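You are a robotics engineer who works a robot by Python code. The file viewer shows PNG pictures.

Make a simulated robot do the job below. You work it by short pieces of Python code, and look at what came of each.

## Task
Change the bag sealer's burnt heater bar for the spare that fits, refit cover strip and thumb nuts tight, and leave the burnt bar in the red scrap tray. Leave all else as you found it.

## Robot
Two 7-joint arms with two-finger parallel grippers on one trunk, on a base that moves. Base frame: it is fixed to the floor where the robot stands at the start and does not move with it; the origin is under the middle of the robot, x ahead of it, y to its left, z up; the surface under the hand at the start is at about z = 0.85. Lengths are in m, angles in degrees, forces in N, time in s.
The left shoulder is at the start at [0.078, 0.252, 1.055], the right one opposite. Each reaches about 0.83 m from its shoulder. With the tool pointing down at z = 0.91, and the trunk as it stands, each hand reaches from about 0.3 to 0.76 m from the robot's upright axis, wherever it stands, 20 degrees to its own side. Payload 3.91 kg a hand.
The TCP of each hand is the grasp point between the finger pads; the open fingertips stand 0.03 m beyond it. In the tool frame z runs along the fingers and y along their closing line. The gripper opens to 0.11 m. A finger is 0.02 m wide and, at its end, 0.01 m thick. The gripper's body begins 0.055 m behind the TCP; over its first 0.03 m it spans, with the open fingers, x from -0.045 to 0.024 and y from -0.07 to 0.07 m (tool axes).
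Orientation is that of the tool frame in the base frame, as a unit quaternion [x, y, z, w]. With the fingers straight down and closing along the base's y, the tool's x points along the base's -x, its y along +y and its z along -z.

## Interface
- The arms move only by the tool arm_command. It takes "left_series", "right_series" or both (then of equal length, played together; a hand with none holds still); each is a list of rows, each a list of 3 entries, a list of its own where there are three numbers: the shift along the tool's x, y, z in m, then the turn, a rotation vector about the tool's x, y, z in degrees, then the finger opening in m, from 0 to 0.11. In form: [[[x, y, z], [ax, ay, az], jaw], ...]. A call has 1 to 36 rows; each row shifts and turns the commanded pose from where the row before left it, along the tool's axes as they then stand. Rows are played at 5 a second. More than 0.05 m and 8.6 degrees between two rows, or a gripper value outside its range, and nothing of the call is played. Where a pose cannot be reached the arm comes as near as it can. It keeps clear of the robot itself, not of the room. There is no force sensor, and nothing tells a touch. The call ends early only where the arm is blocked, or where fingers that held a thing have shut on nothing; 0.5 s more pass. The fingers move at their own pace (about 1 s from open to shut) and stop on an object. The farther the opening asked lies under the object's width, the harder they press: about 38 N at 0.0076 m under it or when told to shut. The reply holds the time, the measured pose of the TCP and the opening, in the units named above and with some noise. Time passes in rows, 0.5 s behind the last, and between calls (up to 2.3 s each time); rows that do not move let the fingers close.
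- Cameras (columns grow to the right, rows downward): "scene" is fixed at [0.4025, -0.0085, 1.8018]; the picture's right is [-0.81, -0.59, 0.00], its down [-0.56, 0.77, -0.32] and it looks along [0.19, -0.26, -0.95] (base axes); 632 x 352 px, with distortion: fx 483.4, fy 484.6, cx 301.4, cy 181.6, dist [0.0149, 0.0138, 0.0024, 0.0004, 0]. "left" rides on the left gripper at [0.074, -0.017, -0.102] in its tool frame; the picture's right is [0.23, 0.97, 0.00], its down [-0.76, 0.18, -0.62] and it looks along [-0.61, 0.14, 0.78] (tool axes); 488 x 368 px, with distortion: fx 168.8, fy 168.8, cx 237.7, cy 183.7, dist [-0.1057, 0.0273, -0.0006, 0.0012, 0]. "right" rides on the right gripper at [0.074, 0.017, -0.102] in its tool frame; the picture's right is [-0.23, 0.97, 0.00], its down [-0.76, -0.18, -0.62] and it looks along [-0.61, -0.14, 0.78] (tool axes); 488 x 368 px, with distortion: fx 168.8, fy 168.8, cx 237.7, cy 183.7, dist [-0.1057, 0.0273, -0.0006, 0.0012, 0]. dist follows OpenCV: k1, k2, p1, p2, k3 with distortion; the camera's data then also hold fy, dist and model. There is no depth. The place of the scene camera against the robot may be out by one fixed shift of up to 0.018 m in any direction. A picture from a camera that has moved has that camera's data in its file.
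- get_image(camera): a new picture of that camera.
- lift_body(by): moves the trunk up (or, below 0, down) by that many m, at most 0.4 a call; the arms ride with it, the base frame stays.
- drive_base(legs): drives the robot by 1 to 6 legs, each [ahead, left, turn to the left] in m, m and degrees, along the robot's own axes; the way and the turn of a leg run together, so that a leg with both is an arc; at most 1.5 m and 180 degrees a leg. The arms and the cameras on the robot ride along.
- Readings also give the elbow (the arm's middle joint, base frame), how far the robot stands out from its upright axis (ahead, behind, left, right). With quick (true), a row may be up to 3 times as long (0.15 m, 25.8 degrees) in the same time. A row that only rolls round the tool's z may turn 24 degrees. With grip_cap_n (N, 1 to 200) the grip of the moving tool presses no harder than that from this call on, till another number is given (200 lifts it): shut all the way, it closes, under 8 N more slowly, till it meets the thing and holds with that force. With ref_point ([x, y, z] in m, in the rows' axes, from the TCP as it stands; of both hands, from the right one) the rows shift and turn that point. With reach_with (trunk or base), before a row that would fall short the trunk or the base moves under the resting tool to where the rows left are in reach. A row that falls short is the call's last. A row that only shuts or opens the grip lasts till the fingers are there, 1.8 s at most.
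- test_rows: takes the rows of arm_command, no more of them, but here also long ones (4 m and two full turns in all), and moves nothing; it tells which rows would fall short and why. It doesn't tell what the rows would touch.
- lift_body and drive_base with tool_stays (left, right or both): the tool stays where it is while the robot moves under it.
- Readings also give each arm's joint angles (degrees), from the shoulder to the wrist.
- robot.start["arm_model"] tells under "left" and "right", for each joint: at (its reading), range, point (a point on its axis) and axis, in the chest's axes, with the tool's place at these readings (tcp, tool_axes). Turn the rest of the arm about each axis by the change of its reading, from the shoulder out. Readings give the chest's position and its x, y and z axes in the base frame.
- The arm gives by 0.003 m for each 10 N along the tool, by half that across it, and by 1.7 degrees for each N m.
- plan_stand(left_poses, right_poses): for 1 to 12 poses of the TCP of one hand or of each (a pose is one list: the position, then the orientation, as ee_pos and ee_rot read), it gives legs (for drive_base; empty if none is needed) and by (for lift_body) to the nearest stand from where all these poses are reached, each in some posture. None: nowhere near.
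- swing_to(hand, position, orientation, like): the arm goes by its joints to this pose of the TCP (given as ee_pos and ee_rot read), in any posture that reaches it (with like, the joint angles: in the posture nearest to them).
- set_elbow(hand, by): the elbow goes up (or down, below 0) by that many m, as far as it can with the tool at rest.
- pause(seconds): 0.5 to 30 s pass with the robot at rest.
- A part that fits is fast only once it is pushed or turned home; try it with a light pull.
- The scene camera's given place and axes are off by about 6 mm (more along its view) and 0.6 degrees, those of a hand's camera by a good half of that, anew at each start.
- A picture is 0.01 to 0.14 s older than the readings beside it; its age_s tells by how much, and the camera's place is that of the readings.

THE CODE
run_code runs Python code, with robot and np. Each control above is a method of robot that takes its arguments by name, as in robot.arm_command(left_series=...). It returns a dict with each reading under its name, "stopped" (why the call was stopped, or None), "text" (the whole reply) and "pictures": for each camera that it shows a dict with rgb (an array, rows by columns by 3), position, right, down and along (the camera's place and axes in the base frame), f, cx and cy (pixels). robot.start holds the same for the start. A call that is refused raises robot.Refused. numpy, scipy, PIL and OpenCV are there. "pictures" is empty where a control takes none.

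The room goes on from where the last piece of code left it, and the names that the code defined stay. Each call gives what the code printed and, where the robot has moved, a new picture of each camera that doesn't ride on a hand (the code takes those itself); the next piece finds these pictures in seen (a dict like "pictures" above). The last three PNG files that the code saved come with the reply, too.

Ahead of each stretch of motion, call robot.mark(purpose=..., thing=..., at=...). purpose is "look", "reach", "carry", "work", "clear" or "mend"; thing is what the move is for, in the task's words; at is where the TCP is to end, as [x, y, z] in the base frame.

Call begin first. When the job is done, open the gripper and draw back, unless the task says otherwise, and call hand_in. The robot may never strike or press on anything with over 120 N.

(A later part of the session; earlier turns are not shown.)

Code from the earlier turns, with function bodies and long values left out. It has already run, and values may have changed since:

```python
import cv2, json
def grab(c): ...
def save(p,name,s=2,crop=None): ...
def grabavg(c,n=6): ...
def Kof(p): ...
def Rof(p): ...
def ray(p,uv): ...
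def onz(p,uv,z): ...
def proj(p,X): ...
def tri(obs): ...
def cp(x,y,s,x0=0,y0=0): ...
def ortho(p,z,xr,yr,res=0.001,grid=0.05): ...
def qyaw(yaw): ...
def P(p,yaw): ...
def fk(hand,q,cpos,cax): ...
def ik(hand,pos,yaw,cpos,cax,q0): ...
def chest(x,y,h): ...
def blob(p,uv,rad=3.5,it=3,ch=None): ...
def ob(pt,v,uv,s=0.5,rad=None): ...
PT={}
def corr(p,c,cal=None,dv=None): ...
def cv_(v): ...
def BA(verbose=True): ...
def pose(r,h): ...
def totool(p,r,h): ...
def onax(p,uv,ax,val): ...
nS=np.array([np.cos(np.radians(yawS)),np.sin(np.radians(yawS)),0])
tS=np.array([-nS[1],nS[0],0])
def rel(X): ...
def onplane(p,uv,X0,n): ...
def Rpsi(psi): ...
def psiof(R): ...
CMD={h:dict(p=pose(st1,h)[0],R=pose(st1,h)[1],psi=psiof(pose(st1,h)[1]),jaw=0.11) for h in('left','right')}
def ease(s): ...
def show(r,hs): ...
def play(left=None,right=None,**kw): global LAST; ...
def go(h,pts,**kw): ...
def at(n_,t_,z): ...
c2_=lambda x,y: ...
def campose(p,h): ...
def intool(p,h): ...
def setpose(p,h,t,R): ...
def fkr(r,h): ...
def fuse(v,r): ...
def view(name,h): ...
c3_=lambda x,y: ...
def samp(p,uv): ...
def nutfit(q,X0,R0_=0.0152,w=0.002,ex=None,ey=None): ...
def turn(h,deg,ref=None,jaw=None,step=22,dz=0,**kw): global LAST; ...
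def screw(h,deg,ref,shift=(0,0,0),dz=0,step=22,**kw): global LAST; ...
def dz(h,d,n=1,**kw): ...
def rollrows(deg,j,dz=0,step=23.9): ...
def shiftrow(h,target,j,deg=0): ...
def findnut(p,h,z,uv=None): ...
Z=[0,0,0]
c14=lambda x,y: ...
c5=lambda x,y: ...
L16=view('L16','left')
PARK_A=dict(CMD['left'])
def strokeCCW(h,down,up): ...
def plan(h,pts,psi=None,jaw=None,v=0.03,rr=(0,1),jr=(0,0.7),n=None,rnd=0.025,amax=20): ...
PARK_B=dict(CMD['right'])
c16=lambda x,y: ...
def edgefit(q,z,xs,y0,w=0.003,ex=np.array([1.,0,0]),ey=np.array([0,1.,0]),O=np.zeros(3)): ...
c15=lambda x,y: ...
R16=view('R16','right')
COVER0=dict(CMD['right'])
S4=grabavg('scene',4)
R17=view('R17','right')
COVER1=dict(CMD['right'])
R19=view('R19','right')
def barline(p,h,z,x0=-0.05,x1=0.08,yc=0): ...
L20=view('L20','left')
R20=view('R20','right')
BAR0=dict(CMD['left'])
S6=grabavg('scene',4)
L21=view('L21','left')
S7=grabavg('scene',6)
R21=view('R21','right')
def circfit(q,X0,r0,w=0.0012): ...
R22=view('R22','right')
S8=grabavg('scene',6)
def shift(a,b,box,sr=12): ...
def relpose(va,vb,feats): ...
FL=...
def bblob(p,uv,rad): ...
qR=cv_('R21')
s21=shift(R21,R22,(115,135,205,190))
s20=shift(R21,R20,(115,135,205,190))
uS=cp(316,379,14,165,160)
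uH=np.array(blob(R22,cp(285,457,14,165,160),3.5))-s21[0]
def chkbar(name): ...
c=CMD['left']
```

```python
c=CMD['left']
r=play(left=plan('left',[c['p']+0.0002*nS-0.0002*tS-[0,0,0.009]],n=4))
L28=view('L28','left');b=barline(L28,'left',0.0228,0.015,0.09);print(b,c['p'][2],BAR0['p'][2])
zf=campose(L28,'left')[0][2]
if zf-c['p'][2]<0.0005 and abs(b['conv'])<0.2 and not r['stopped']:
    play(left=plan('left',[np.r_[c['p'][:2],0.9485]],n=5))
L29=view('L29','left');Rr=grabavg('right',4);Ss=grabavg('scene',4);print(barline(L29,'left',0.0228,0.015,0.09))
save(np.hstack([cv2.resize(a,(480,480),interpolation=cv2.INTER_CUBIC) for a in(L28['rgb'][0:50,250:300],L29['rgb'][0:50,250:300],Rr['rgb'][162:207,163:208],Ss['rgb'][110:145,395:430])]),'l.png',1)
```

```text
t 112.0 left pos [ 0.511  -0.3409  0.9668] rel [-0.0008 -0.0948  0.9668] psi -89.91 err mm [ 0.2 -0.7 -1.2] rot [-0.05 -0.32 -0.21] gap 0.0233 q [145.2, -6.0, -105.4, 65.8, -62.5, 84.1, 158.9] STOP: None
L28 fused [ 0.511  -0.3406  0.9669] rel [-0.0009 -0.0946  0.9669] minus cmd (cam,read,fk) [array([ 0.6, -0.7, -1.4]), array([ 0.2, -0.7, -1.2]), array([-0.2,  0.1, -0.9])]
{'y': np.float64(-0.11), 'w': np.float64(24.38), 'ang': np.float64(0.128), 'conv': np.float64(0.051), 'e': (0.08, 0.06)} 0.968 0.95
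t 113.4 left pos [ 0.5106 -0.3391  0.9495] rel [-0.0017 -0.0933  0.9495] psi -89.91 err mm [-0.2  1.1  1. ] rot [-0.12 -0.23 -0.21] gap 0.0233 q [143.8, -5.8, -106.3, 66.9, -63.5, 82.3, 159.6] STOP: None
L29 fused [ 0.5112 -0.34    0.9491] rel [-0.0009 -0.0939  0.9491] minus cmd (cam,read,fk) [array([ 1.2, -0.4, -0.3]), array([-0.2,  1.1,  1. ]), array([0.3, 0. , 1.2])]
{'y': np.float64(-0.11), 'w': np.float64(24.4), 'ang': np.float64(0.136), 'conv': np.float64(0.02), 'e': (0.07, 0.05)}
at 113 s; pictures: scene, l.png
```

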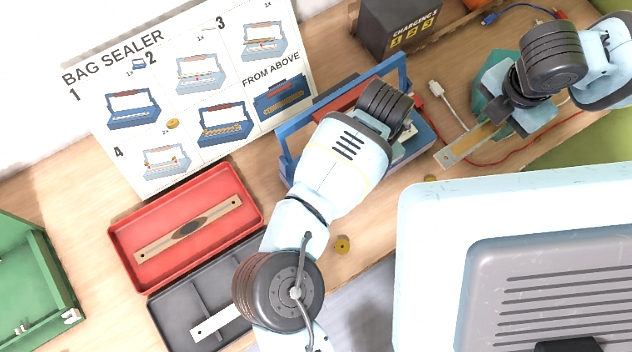

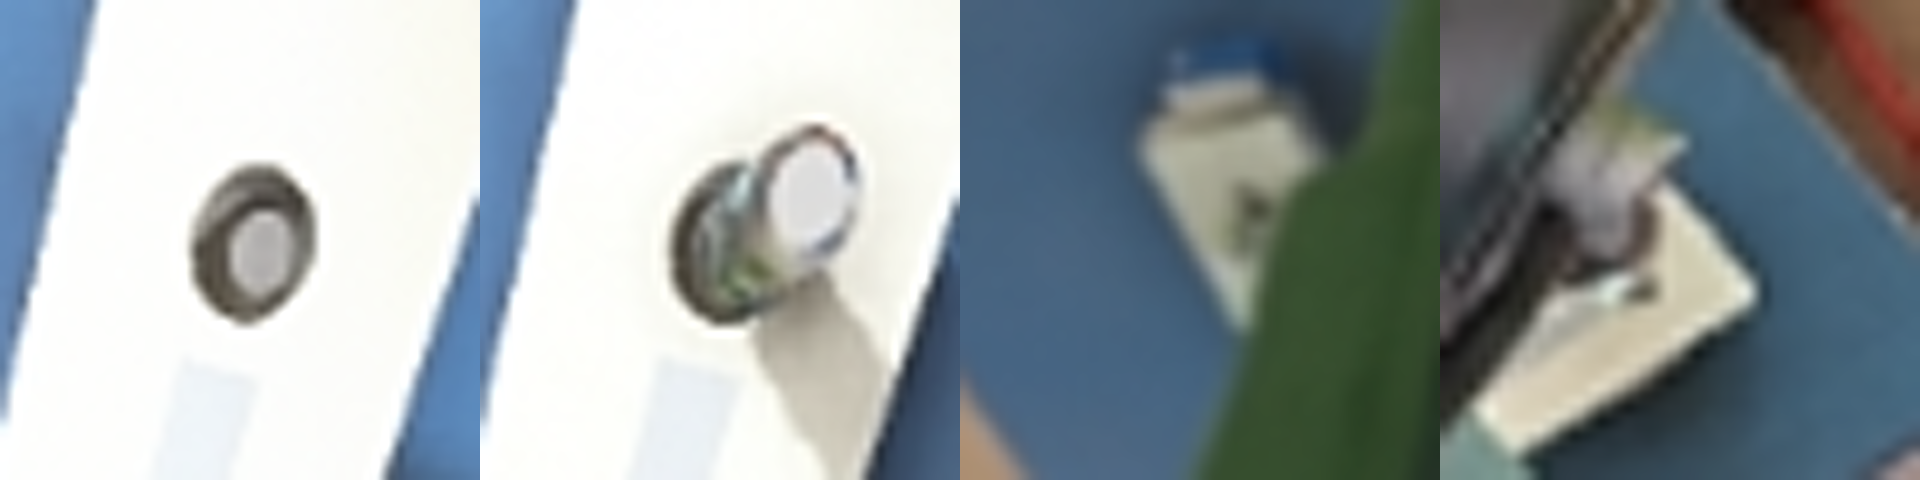

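```python
robot.mark(purpose='clear',thing='long spare heater bar',at=(CMD['left']['p']+[0,0,0.04]).tolist())
play(left=[[Z,Z,0.046]]);L30=view('L30','left');print(barline(L30,'left',0.0215,0.015,0.09))
pA=PARK_A['p']+[0,0,-0.0005]
robot.mark(purpose='reach',thing='left thumb nut',at=pA.tolist())
rows=plan('left',[CMD['left']['p']+[0,0,0.042],np.r_[pA[:2],0.985],pA],v=0.04,rnd=0.03)
t_=robot.test_rows(left_series=rows)['text'];print(len(rows),t_)
if t_.startswith('every'): play(left=rows)
```

```text
t 113.9 left pos [ 0.5108 -0.3394  0.9497] rel [-0.0015 -0.0935  0.9497] psi -89.91 err mm [0.  0.8 1.2] rot [ 0.04 -0.25 -0.21] gap 0.046 q [143.8, -5.7, -106.3, 67.3, -63.5, 82.3, 159.7] STOP: None
L30 fused [ 0.5106 -0.3397  0.9488] rel [-0.0016 -0.0939  0.9488] minus cmd (cam,read,fk) [array([ 0.6, -0.5, -0.8]), array([0. , 0.8, 1.2]), array([-1.2,  1.1,  0.4])]
{'y': np.float64(0.87), 'w': np.float64(24.11), 'ang': np.float64(0.078), 'conv': np.float64(0.013), 'e': (0.06, 0.08)}
10 every row is in reach
t 116.4 left pos [ 0.4549 -0.1901  0.8821] rel [-0.1043  0.0284  0.8821] psi -89.91 err mm [ 0.1 -1.7 -2.9] rot [-0.12 -0.23 -0.21] gap 0.046 q [159.4, 10.2, -126.1, 112.6, -61.2, 54.4, 172.7] STOP: None
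at 116 s; pictures: scene
```

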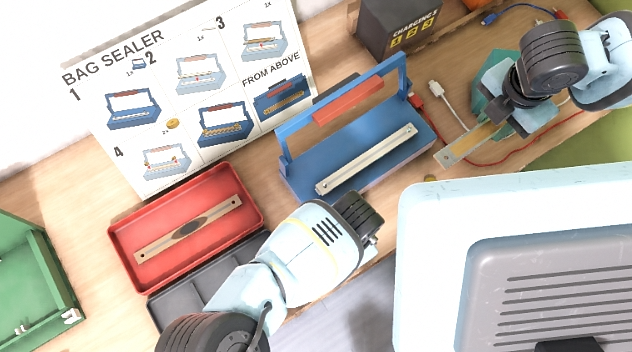

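```python
L31=view('L31','left');print(findnut(L31,'left',0.0185));S9=grabavg('scene',5)
save(S9,'s.png',9,(280,70,440,220));save(L31,'l.png',7,(170,110,420,280))
```

```text
L31 fused [ 0.4551 -0.1899  0.8821] rel [-0.1041  0.0287  0.8821] minus cmd (cam,read,fk) [array([ 0.9, -1.8, -3.8]), array([ 0.1, -1.7, -2.9]), array([ 0.1, -0.9, -2. ])]
((array([-0.0006, -0.0001,  0.0185]), np.float64(29.88), np.float64(23.5), 0.08), array([237.2901, 164.8825]), (np.float64(237.21377212783145), np.float64(164.77680196514928)))
at 116 s; pictures: s.png, l.png
```

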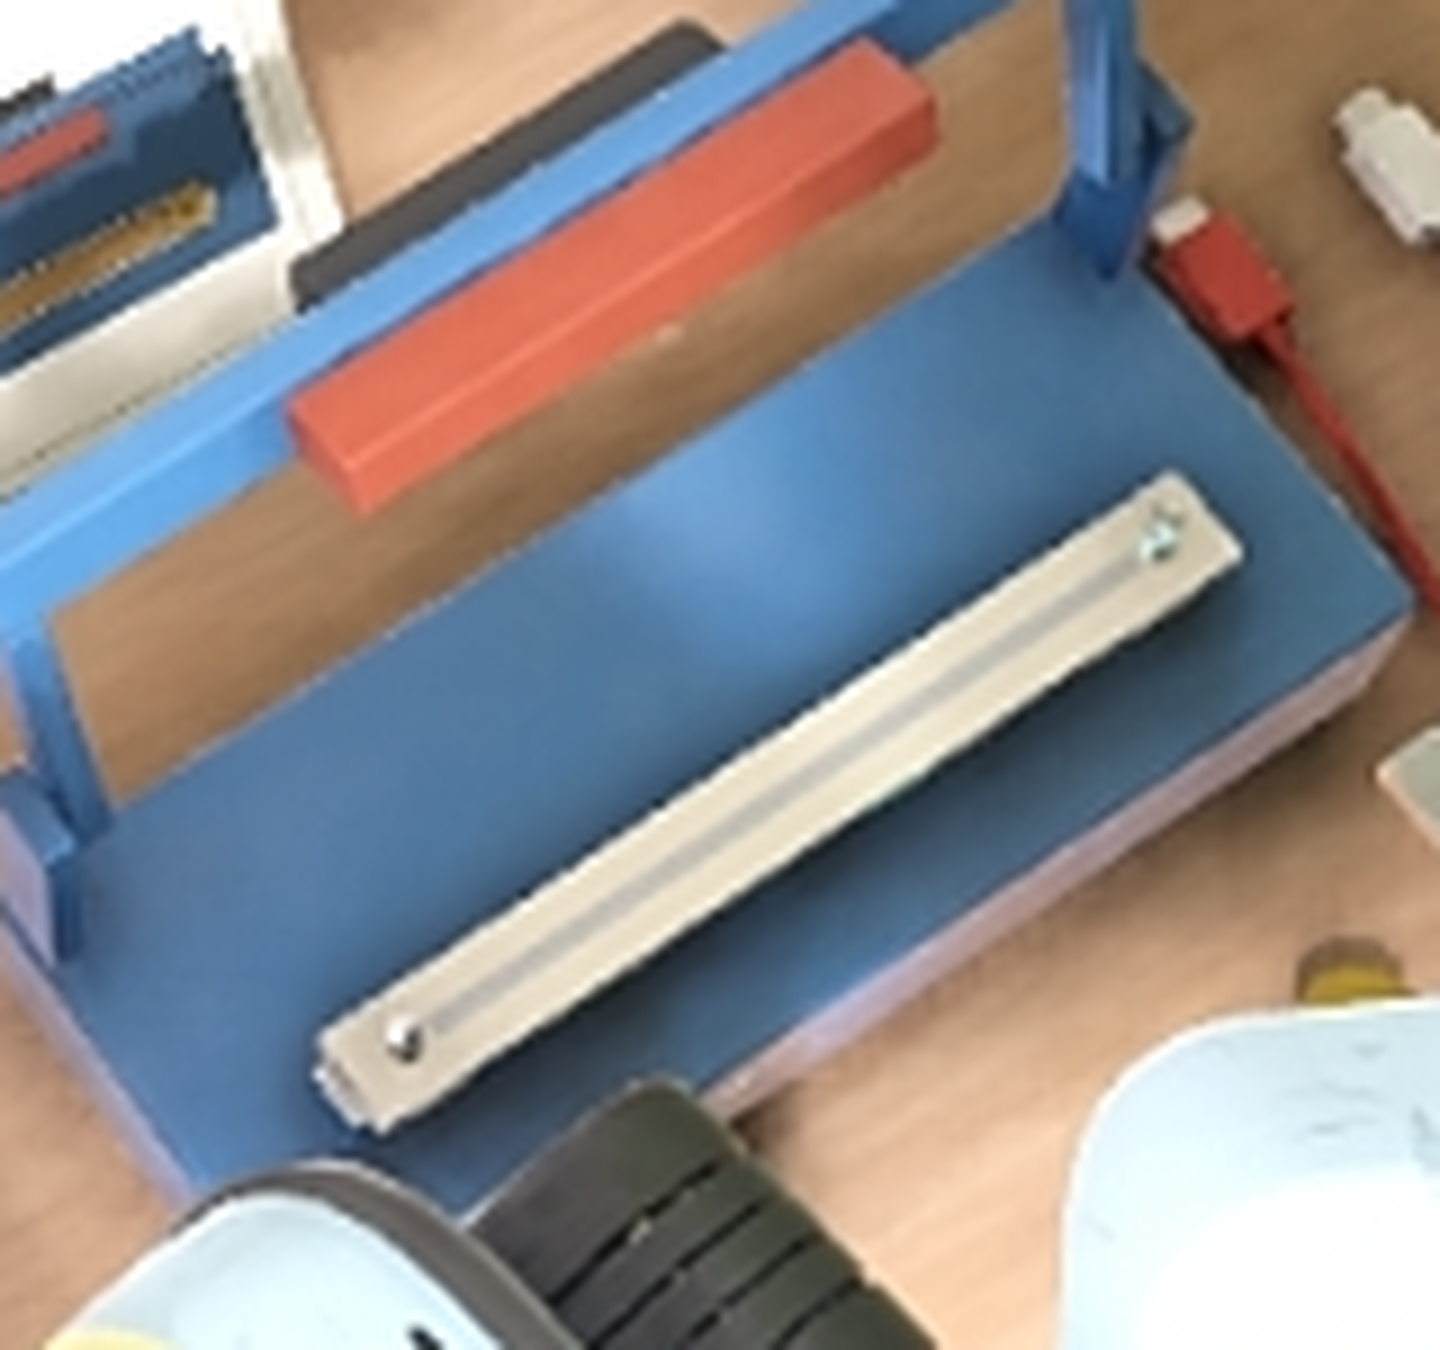

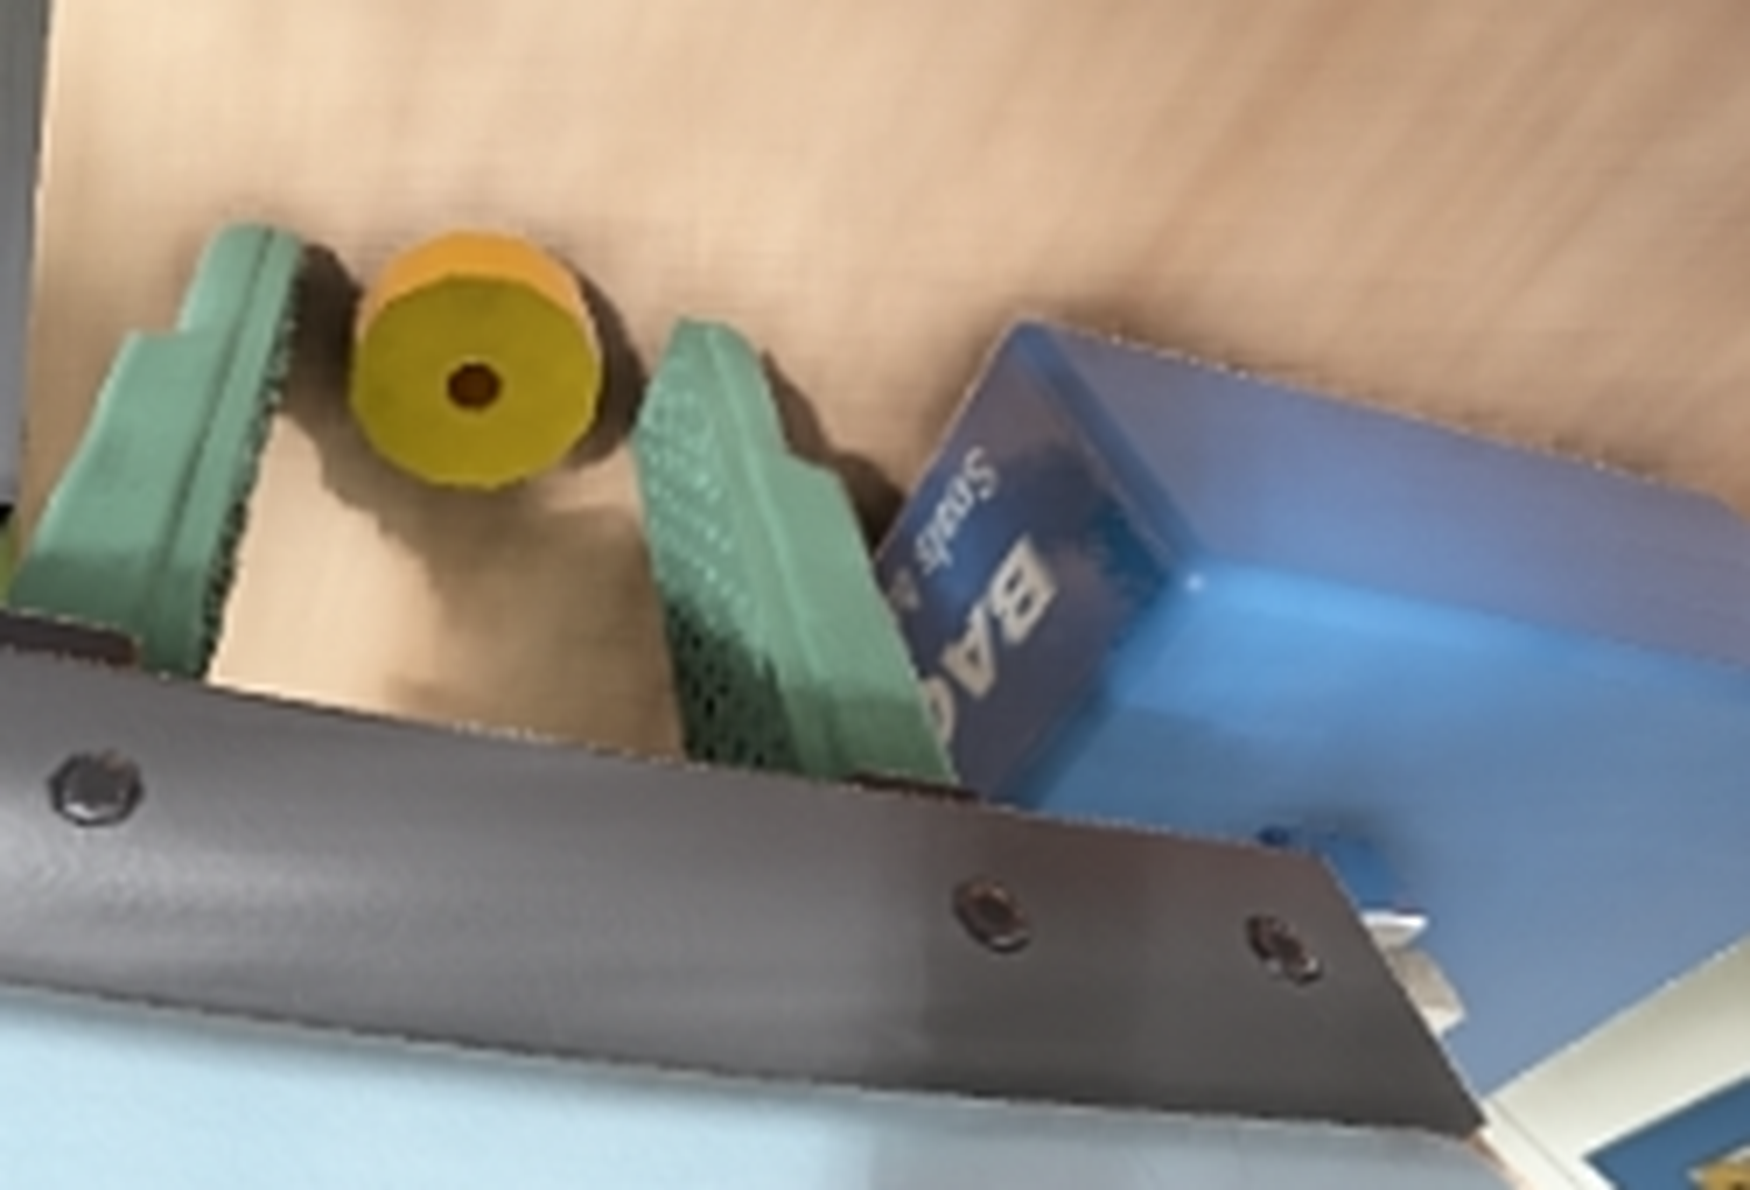

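```python
robot.mark(purpose='carry',thing='cover strip',at=COVER0['p'].tolist())
rows=plan('right',[COVER1['p']+[0,0,0.025]-0.003*nS,COVER1['p']+[0,0,0.003]],v=0.04,rnd=0.04)+[[[0,0,0.002],Z,0.024],[[0,0,0.001],Z,0.024]]
t_=robot.test_rows(right_series=rows+[[[0,0,0.019],Z,0.024]])['text'];print(len(rows),t_)
if t_.startswith('every'): r=play(right=rows);show(r,['left'])
```

```text
10 every row is in reach
t 118.8 right pos [ 0.5091 -0.3472  0.9725] rel [-0.0004 -0.1014  0.9725] psi 89.84 err mm [-0.2 -1.4  1.5] rot [ 0.03  0.16 -0.16] gap 0.0307 q [135.7, 24.2, -89.3, 90.9, 102.1, -95.8, -23.9] STOP: None
t 118.8 left pos [ 0.4549 -0.19    0.8826] rel [-0.1043  0.0285  0.8826] psi -89.91 err mm [ 0.1 -1.6 -2.4] rot [-0.12 -0.23 -0.21] gap 0.046 q [159.5, 10.3, -125.9, 112.6, -61.1, 54.5, 172.7] STOP: None
at 119 s; pictures: scene
```

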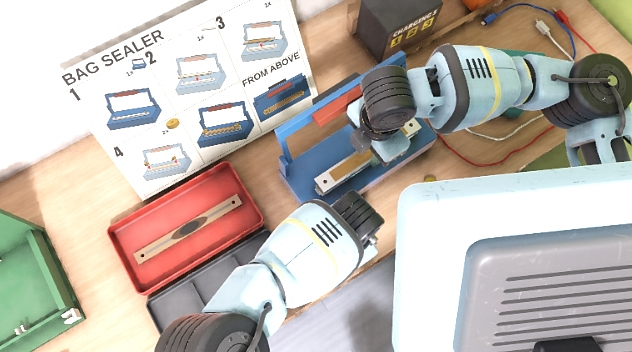

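```python
FR=[((303,8,345,38),0.866),((298,175,330,202),0.866),((105,138,135,165),0.86),((90,172,118,197),0.89),((372,55,410,78),0.1),((365,102,410,135),0.1)]
def chkcov(name):
    p=view(name,'right');print(relpose('R17',name,FR),'in grip',shift(R17,p,(180,38,228,60)))
    Ss=grabavg('scene',5)
    save(np.hstack([q['rgb'][0:45,170:220] for q in(R16,R17,p)]),'r.png',12);save(np.hstack([S4['rgb'][105:205,305:425],Ss['rgb'][105:205,305:425]]),'s.png',8);return p,Ss
R23,S10=chkcov('R23')
im=R17['rgb'].copy()
for b,z in FR: cv2.rectangle(im,b[:2],b[2:],(255,0,255),1)
save(np.hstack([im,R23['rgb']]),'l.png',2)
print('stud in R16',onz(intool(R16,'right'),c15(549,65),0.0131),'hole',circfit(intool(R19,'right'),onz(intool(R19,'right'),c15(567,93),0.0225),0.0041,0.0008),'stud in R17',onz(intool(R17,'right'),c15(588,100),0.031))
```

```text
R23 fused [ 0.5098 -0.348   0.9726] rel [ 0.0005 -0.1019  0.9726] minus cmd (cam,read,fk) [array([ 0.7, -2.4,  0.8]), array([-0.2, -1.4,  1.5]), array([ 0.8, -2.7,  2.4])]
('ntz', array([-0.31,  0.21,  1.75]), 'rot', array([-0.03,  0.15,  0.01]), array([-0.02, -0.03,  0.07,  0.04, -0.04, -0.  ,  0.18,  0.01, -0.19,  0.03, -0.  ,  0.07,  0.08]), [0.99, 0.63, 0.945, 0.987, 0.987, 0.995]) in grip (array([ 0.22, -0.08]), 0.998)
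stud in R16 [0.0993 0.0009 0.0131] hole (array([0.099 , 0.0002, 0.0225]), np.float64(7.64), 0.09) stud in R17 [0.0997 0.0008 0.031 ]
at 119 s; pictures: r.png, s.png, l.png
```

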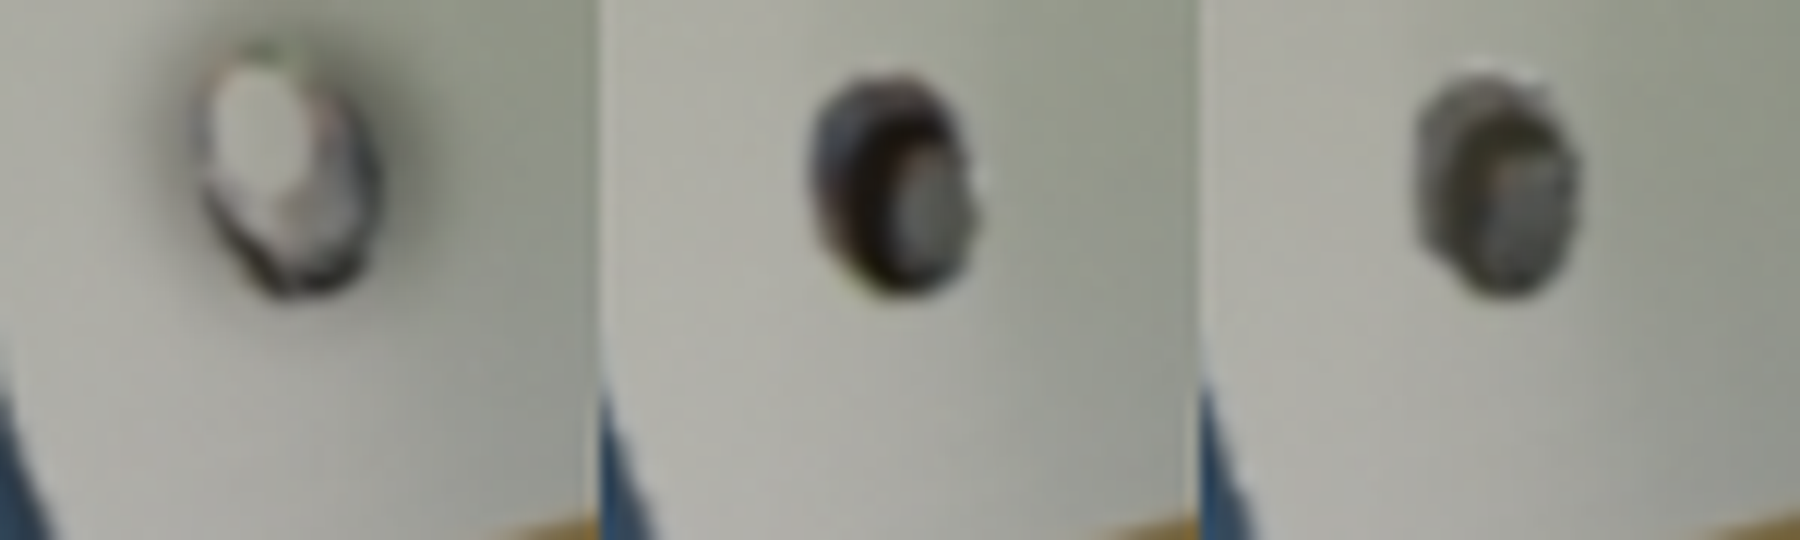

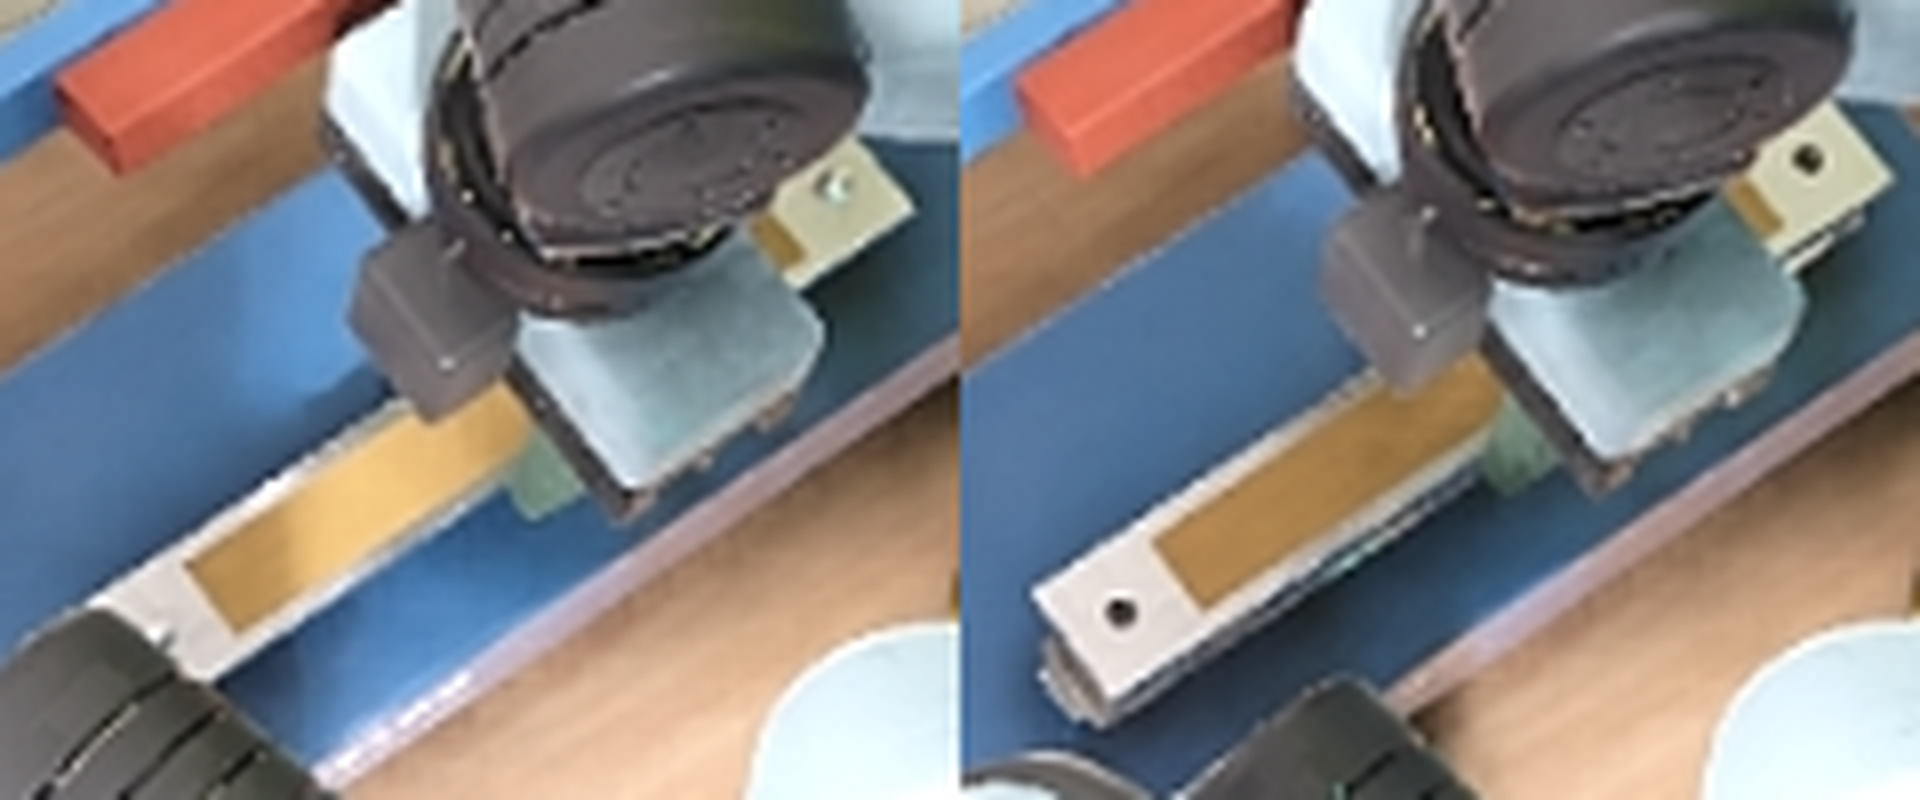

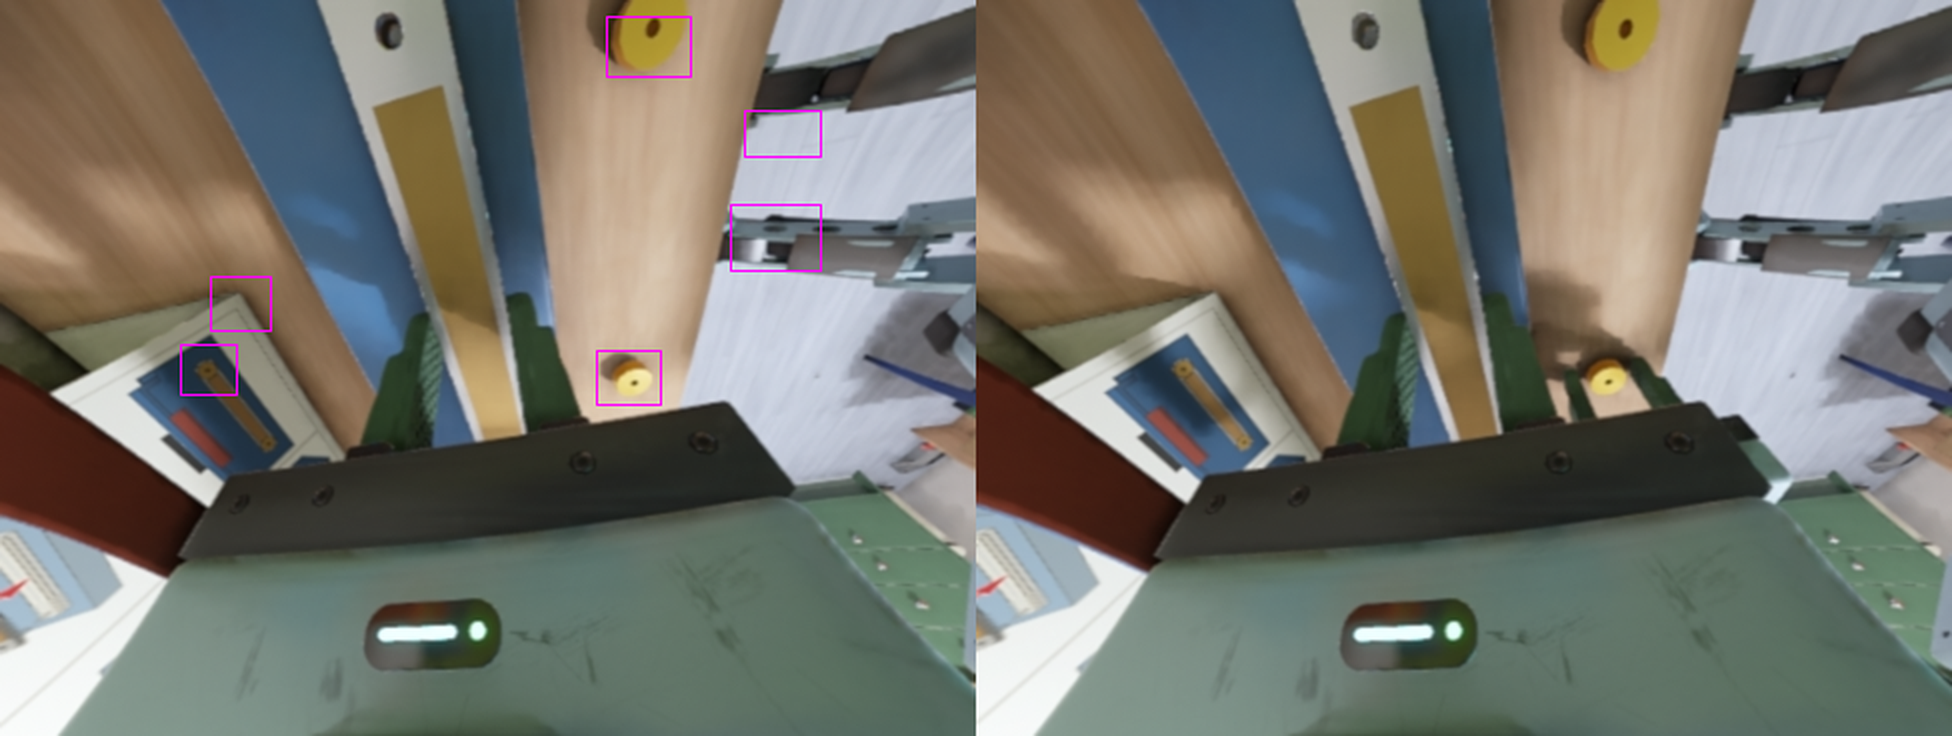

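```python
qS=cv_('S0');errs=[]
for n,u in(('nA',cp(1121-960,611,8,305,105)),('nB',cp(1807-960,159,8,305,105))):
    errs.append((rel(onz(qS,blob(S10,u,3.2),0.9505))-rel(nutfit(qS,PT[n],w=0.003)[0]))[:2]*1000)
print(errs)
if np.abs(errs).max()<1.4:
    c=CMD['right']
    r=play(right=plan('right',[c['p']-0.0003*tS-[0,0,0.009]],n=4))
    R24=view('R24','right');s_=shift(R17,R24,(180,38,228,60));print(s_)
    if campose(R24,'right')[0][2]-c['p'][2]<0.0027 and np.abs(s_[0]).max()<0.7:
        play(right=plan('right',[np.r_[c['p'][:2],COVER0['p'][2]-0.0015]],n=3))
    R25=view('R25','right');Ss=grabavg('scene',5);L32=view('L32','left')
    save(np.hstack([q['rgb'][0:45,170:220] for q in(R16,R24,R25)]),'r.png',12);save(np.hstack([S4['rgb'][105:205,305:425],Ss['rgb'][105:205,305:425]]),'s.png',8)
    save(np.hstack([q['rgb'][215:285,340:410] for q in(L16,L32)]),'l.png',10)
```

```text
[array([ 0.1492, -0.2554]), array([ 0.1351, -0.3659])]
t 120.0 right pos [ 0.5096 -0.3456  0.9633] rel [-0.0005 -0.0997  0.9633] psi 89.84 err mm [0.4 0.5 1.3] rot [ 0.03  0.16 -0.16] gap 0.0307 q [135.2, 24.2, -90.5, 91.4, 101.7, -94.4, -23.7] STOP: None
R24 fused [ 0.5103 -0.3459  0.9632] rel [ 0.0003 -0.0998  0.9632] minus cmd (cam,read,fk) [array([1.5, 0.1, 0.9]), array([0.4, 0.5, 1.3]), array([1.4, 0.1, 1.5])]
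(array([ 0.23, -0.09]), 0.997)
t 121.1 right pos [ 0.51   -0.3468  0.9542] rel [ 0.0003 -0.1007  0.9542] psi 89.84 err mm [ 0.8 -0.7  2.7] rot [ 0.03  0.16 -0.16] gap 0.0307 q [134.2, 24.5, -90.9, 91.9, 100.8, -93.7, -23.7] STOP: None
R25 fused [ 0.51   -0.3476  0.9533] rel [ 0.0005 -0.1015  0.9533] minus cmd (cam,read,fk) [array([ 0.2, -2.5,  1.2]), array([ 0.8, -0.7,  2.7]), array([ 1.2, -1.3,  1.4])]
L32 fused [ 0.4554 -0.1897  0.8821] rel [-0.1039  0.0289  0.8821] minus cmd (cam,read,fk) [array([ 0.9, -1.6, -3.4]), array([ 0.1, -1.5, -2.4]), array([ 0.8, -0.9, -2.8])]
at 121 s; pictures: scene, r.png, s.png, l.png
```

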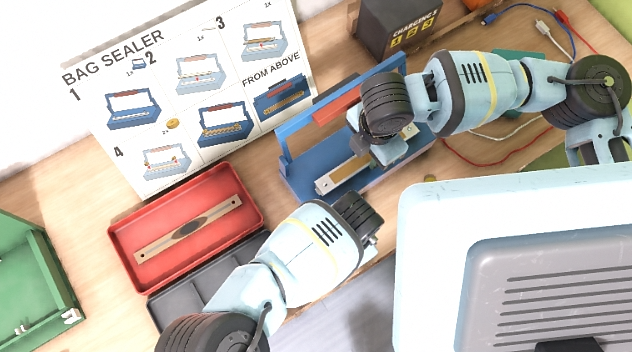

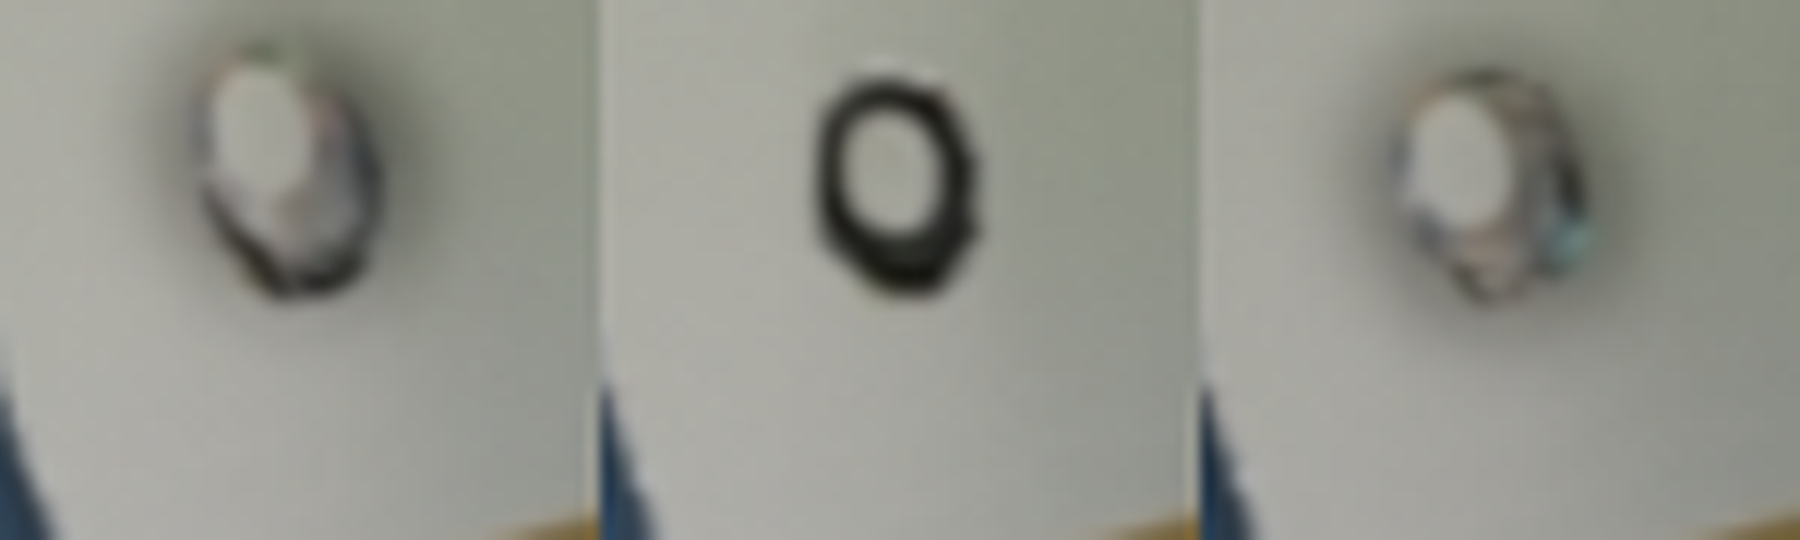

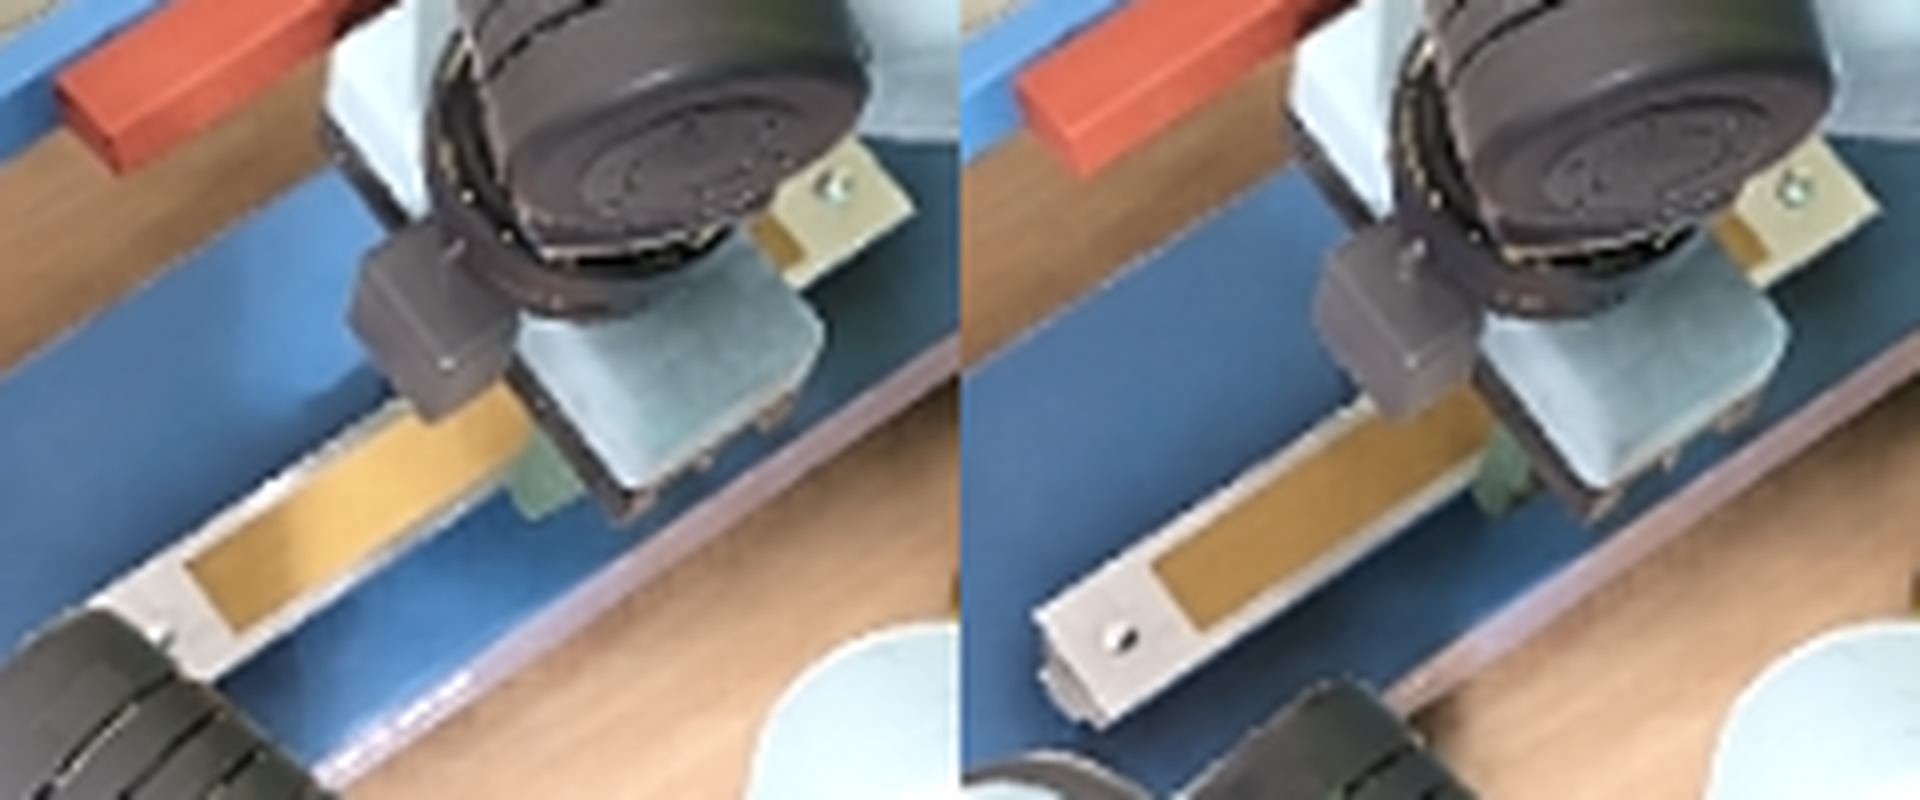

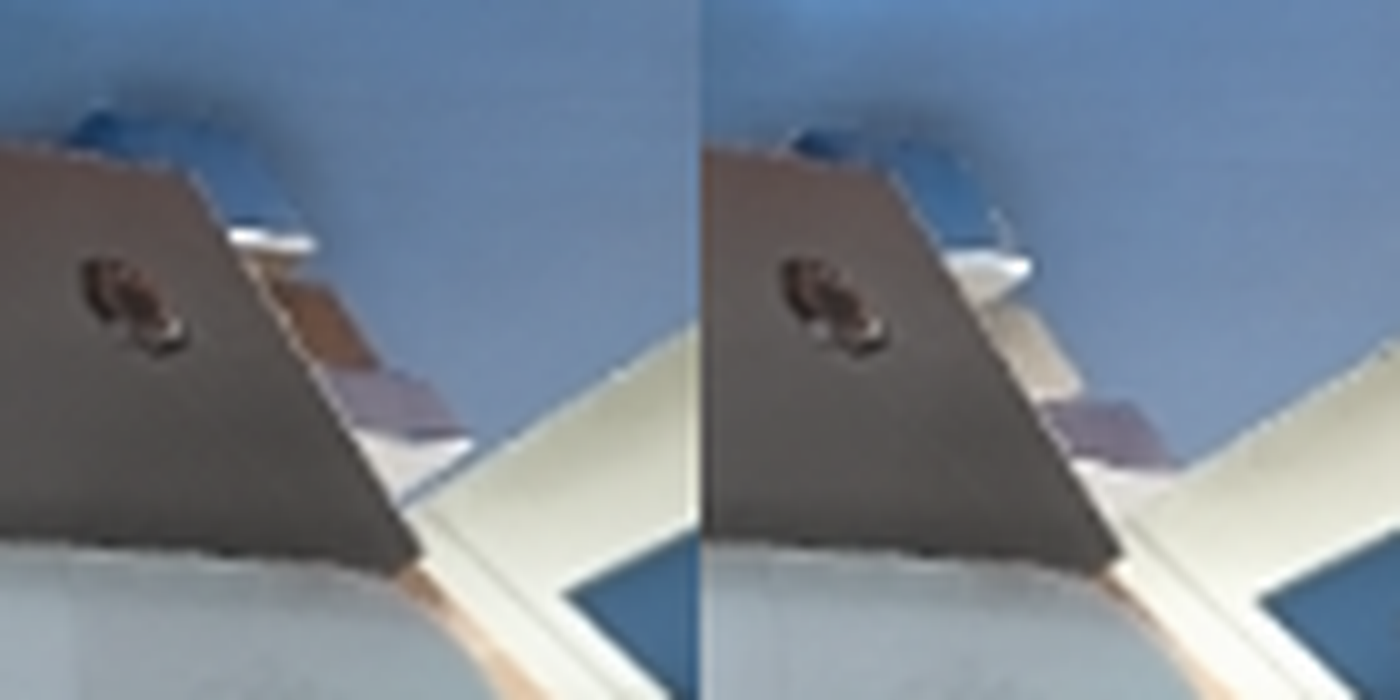

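```python
robot.mark(purpose='clear',thing='cover strip',at=(CMD['right']['p']+[0,0,0.04]).tolist())
play(right=[[Z,Z,0.048]])
pB=PARK_B['p'].copy()
robot.mark(purpose='reach',thing='right thumb nut',at=pB.tolist())
rows=plan('right',[CMD['right']['p']+[0,0,0.04],np.r_[pB[:2],0.985],pB+[0,0,0.003]],psi=222,rr=(0.08,1.0),v=0.04,rnd=0.035,amax=8.5)+[[[0,0,0.003],Z,0.048]]
t_=robot.test_rows(right_series=rows)['text'];print(len(rows),t_)
if t_.startswith('every'): play(right=rows)
```

```text
t 121.6 right pos [ 0.51   -0.347   0.9541] rel [ 0.0003 -0.1009  0.9541] psi 89.84 err mm [ 0.8 -0.9  2.6] rot [ 0.03  0.16 -0.16] gap 0.0477 q [134.2, 24.5, -90.9, 91.9, 100.8, -93.7, -23.7] STOP: None
21 every row is in reach
t 126.3 right pos [ 0.3789 -0.395   0.884 ] rel [-0.107  -0.1902  0.884 ] psi -138.11 err mm [-2.   0.6 -0.5] rot [-0.22 -0.04 -0.11] gap 0.0477 q [120.7, 46.6, -84.9, 123.6, 91.0, -94.0, -146.3] STOP: None
at 126 s; pictures: scene
```

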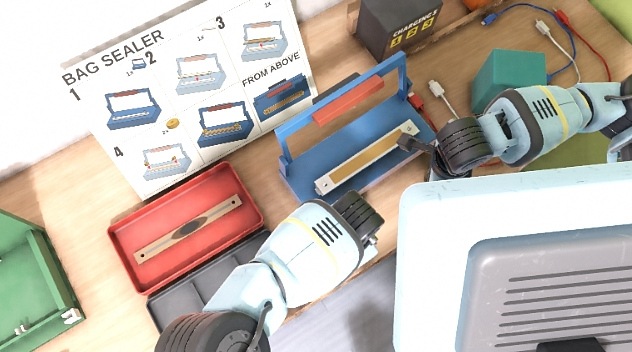

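```python
R26=view('R26','right');L33=view('L33','left');print(findnut(R26,'right',0.018),findnut(L33,'left',0.0155))
save(np.hstack([L33['rgb'][70:230,160:320],R26['rgb'][70:230,160:320]]),'l.png',6)
```

```text
R26 fused [ 0.3797 -0.3953  0.8838] rel [-0.1062 -0.1902  0.8838] minus cmd (cam,read,fk) [array([-0.7,  0.4, -0.9]), array([-2. ,  0.6, -0.5]), array([-0.9, -0.1, -0.6])]
L33 fused [ 0.4551 -0.1901  0.8823] rel [-0.1041  0.0284  0.8823] minus cmd (cam,read,fk) [array([ 0.9, -1.7, -3.3]), array([ 0.1, -1.6, -2.4]), array([-0.1, -1.8, -2.3])]
((array([-0.0003,  0.0012,  0.018 ]), np.float64(29.29), np.float64(20.3), 0.12), array([236.7871, 166.6254]), (np.float64(236.90687549762916), np.float64(166.49431599604443))) ((array([ 0.0013, -0.0007,  0.0155]), np.float64(29.07), np.float64(22.6), 0.06), array([237.0729, 164.8089]), (np.float64(237.0804835814792), np.float64(164.76130420715043)))
at 126 s; pictures: l.png
```

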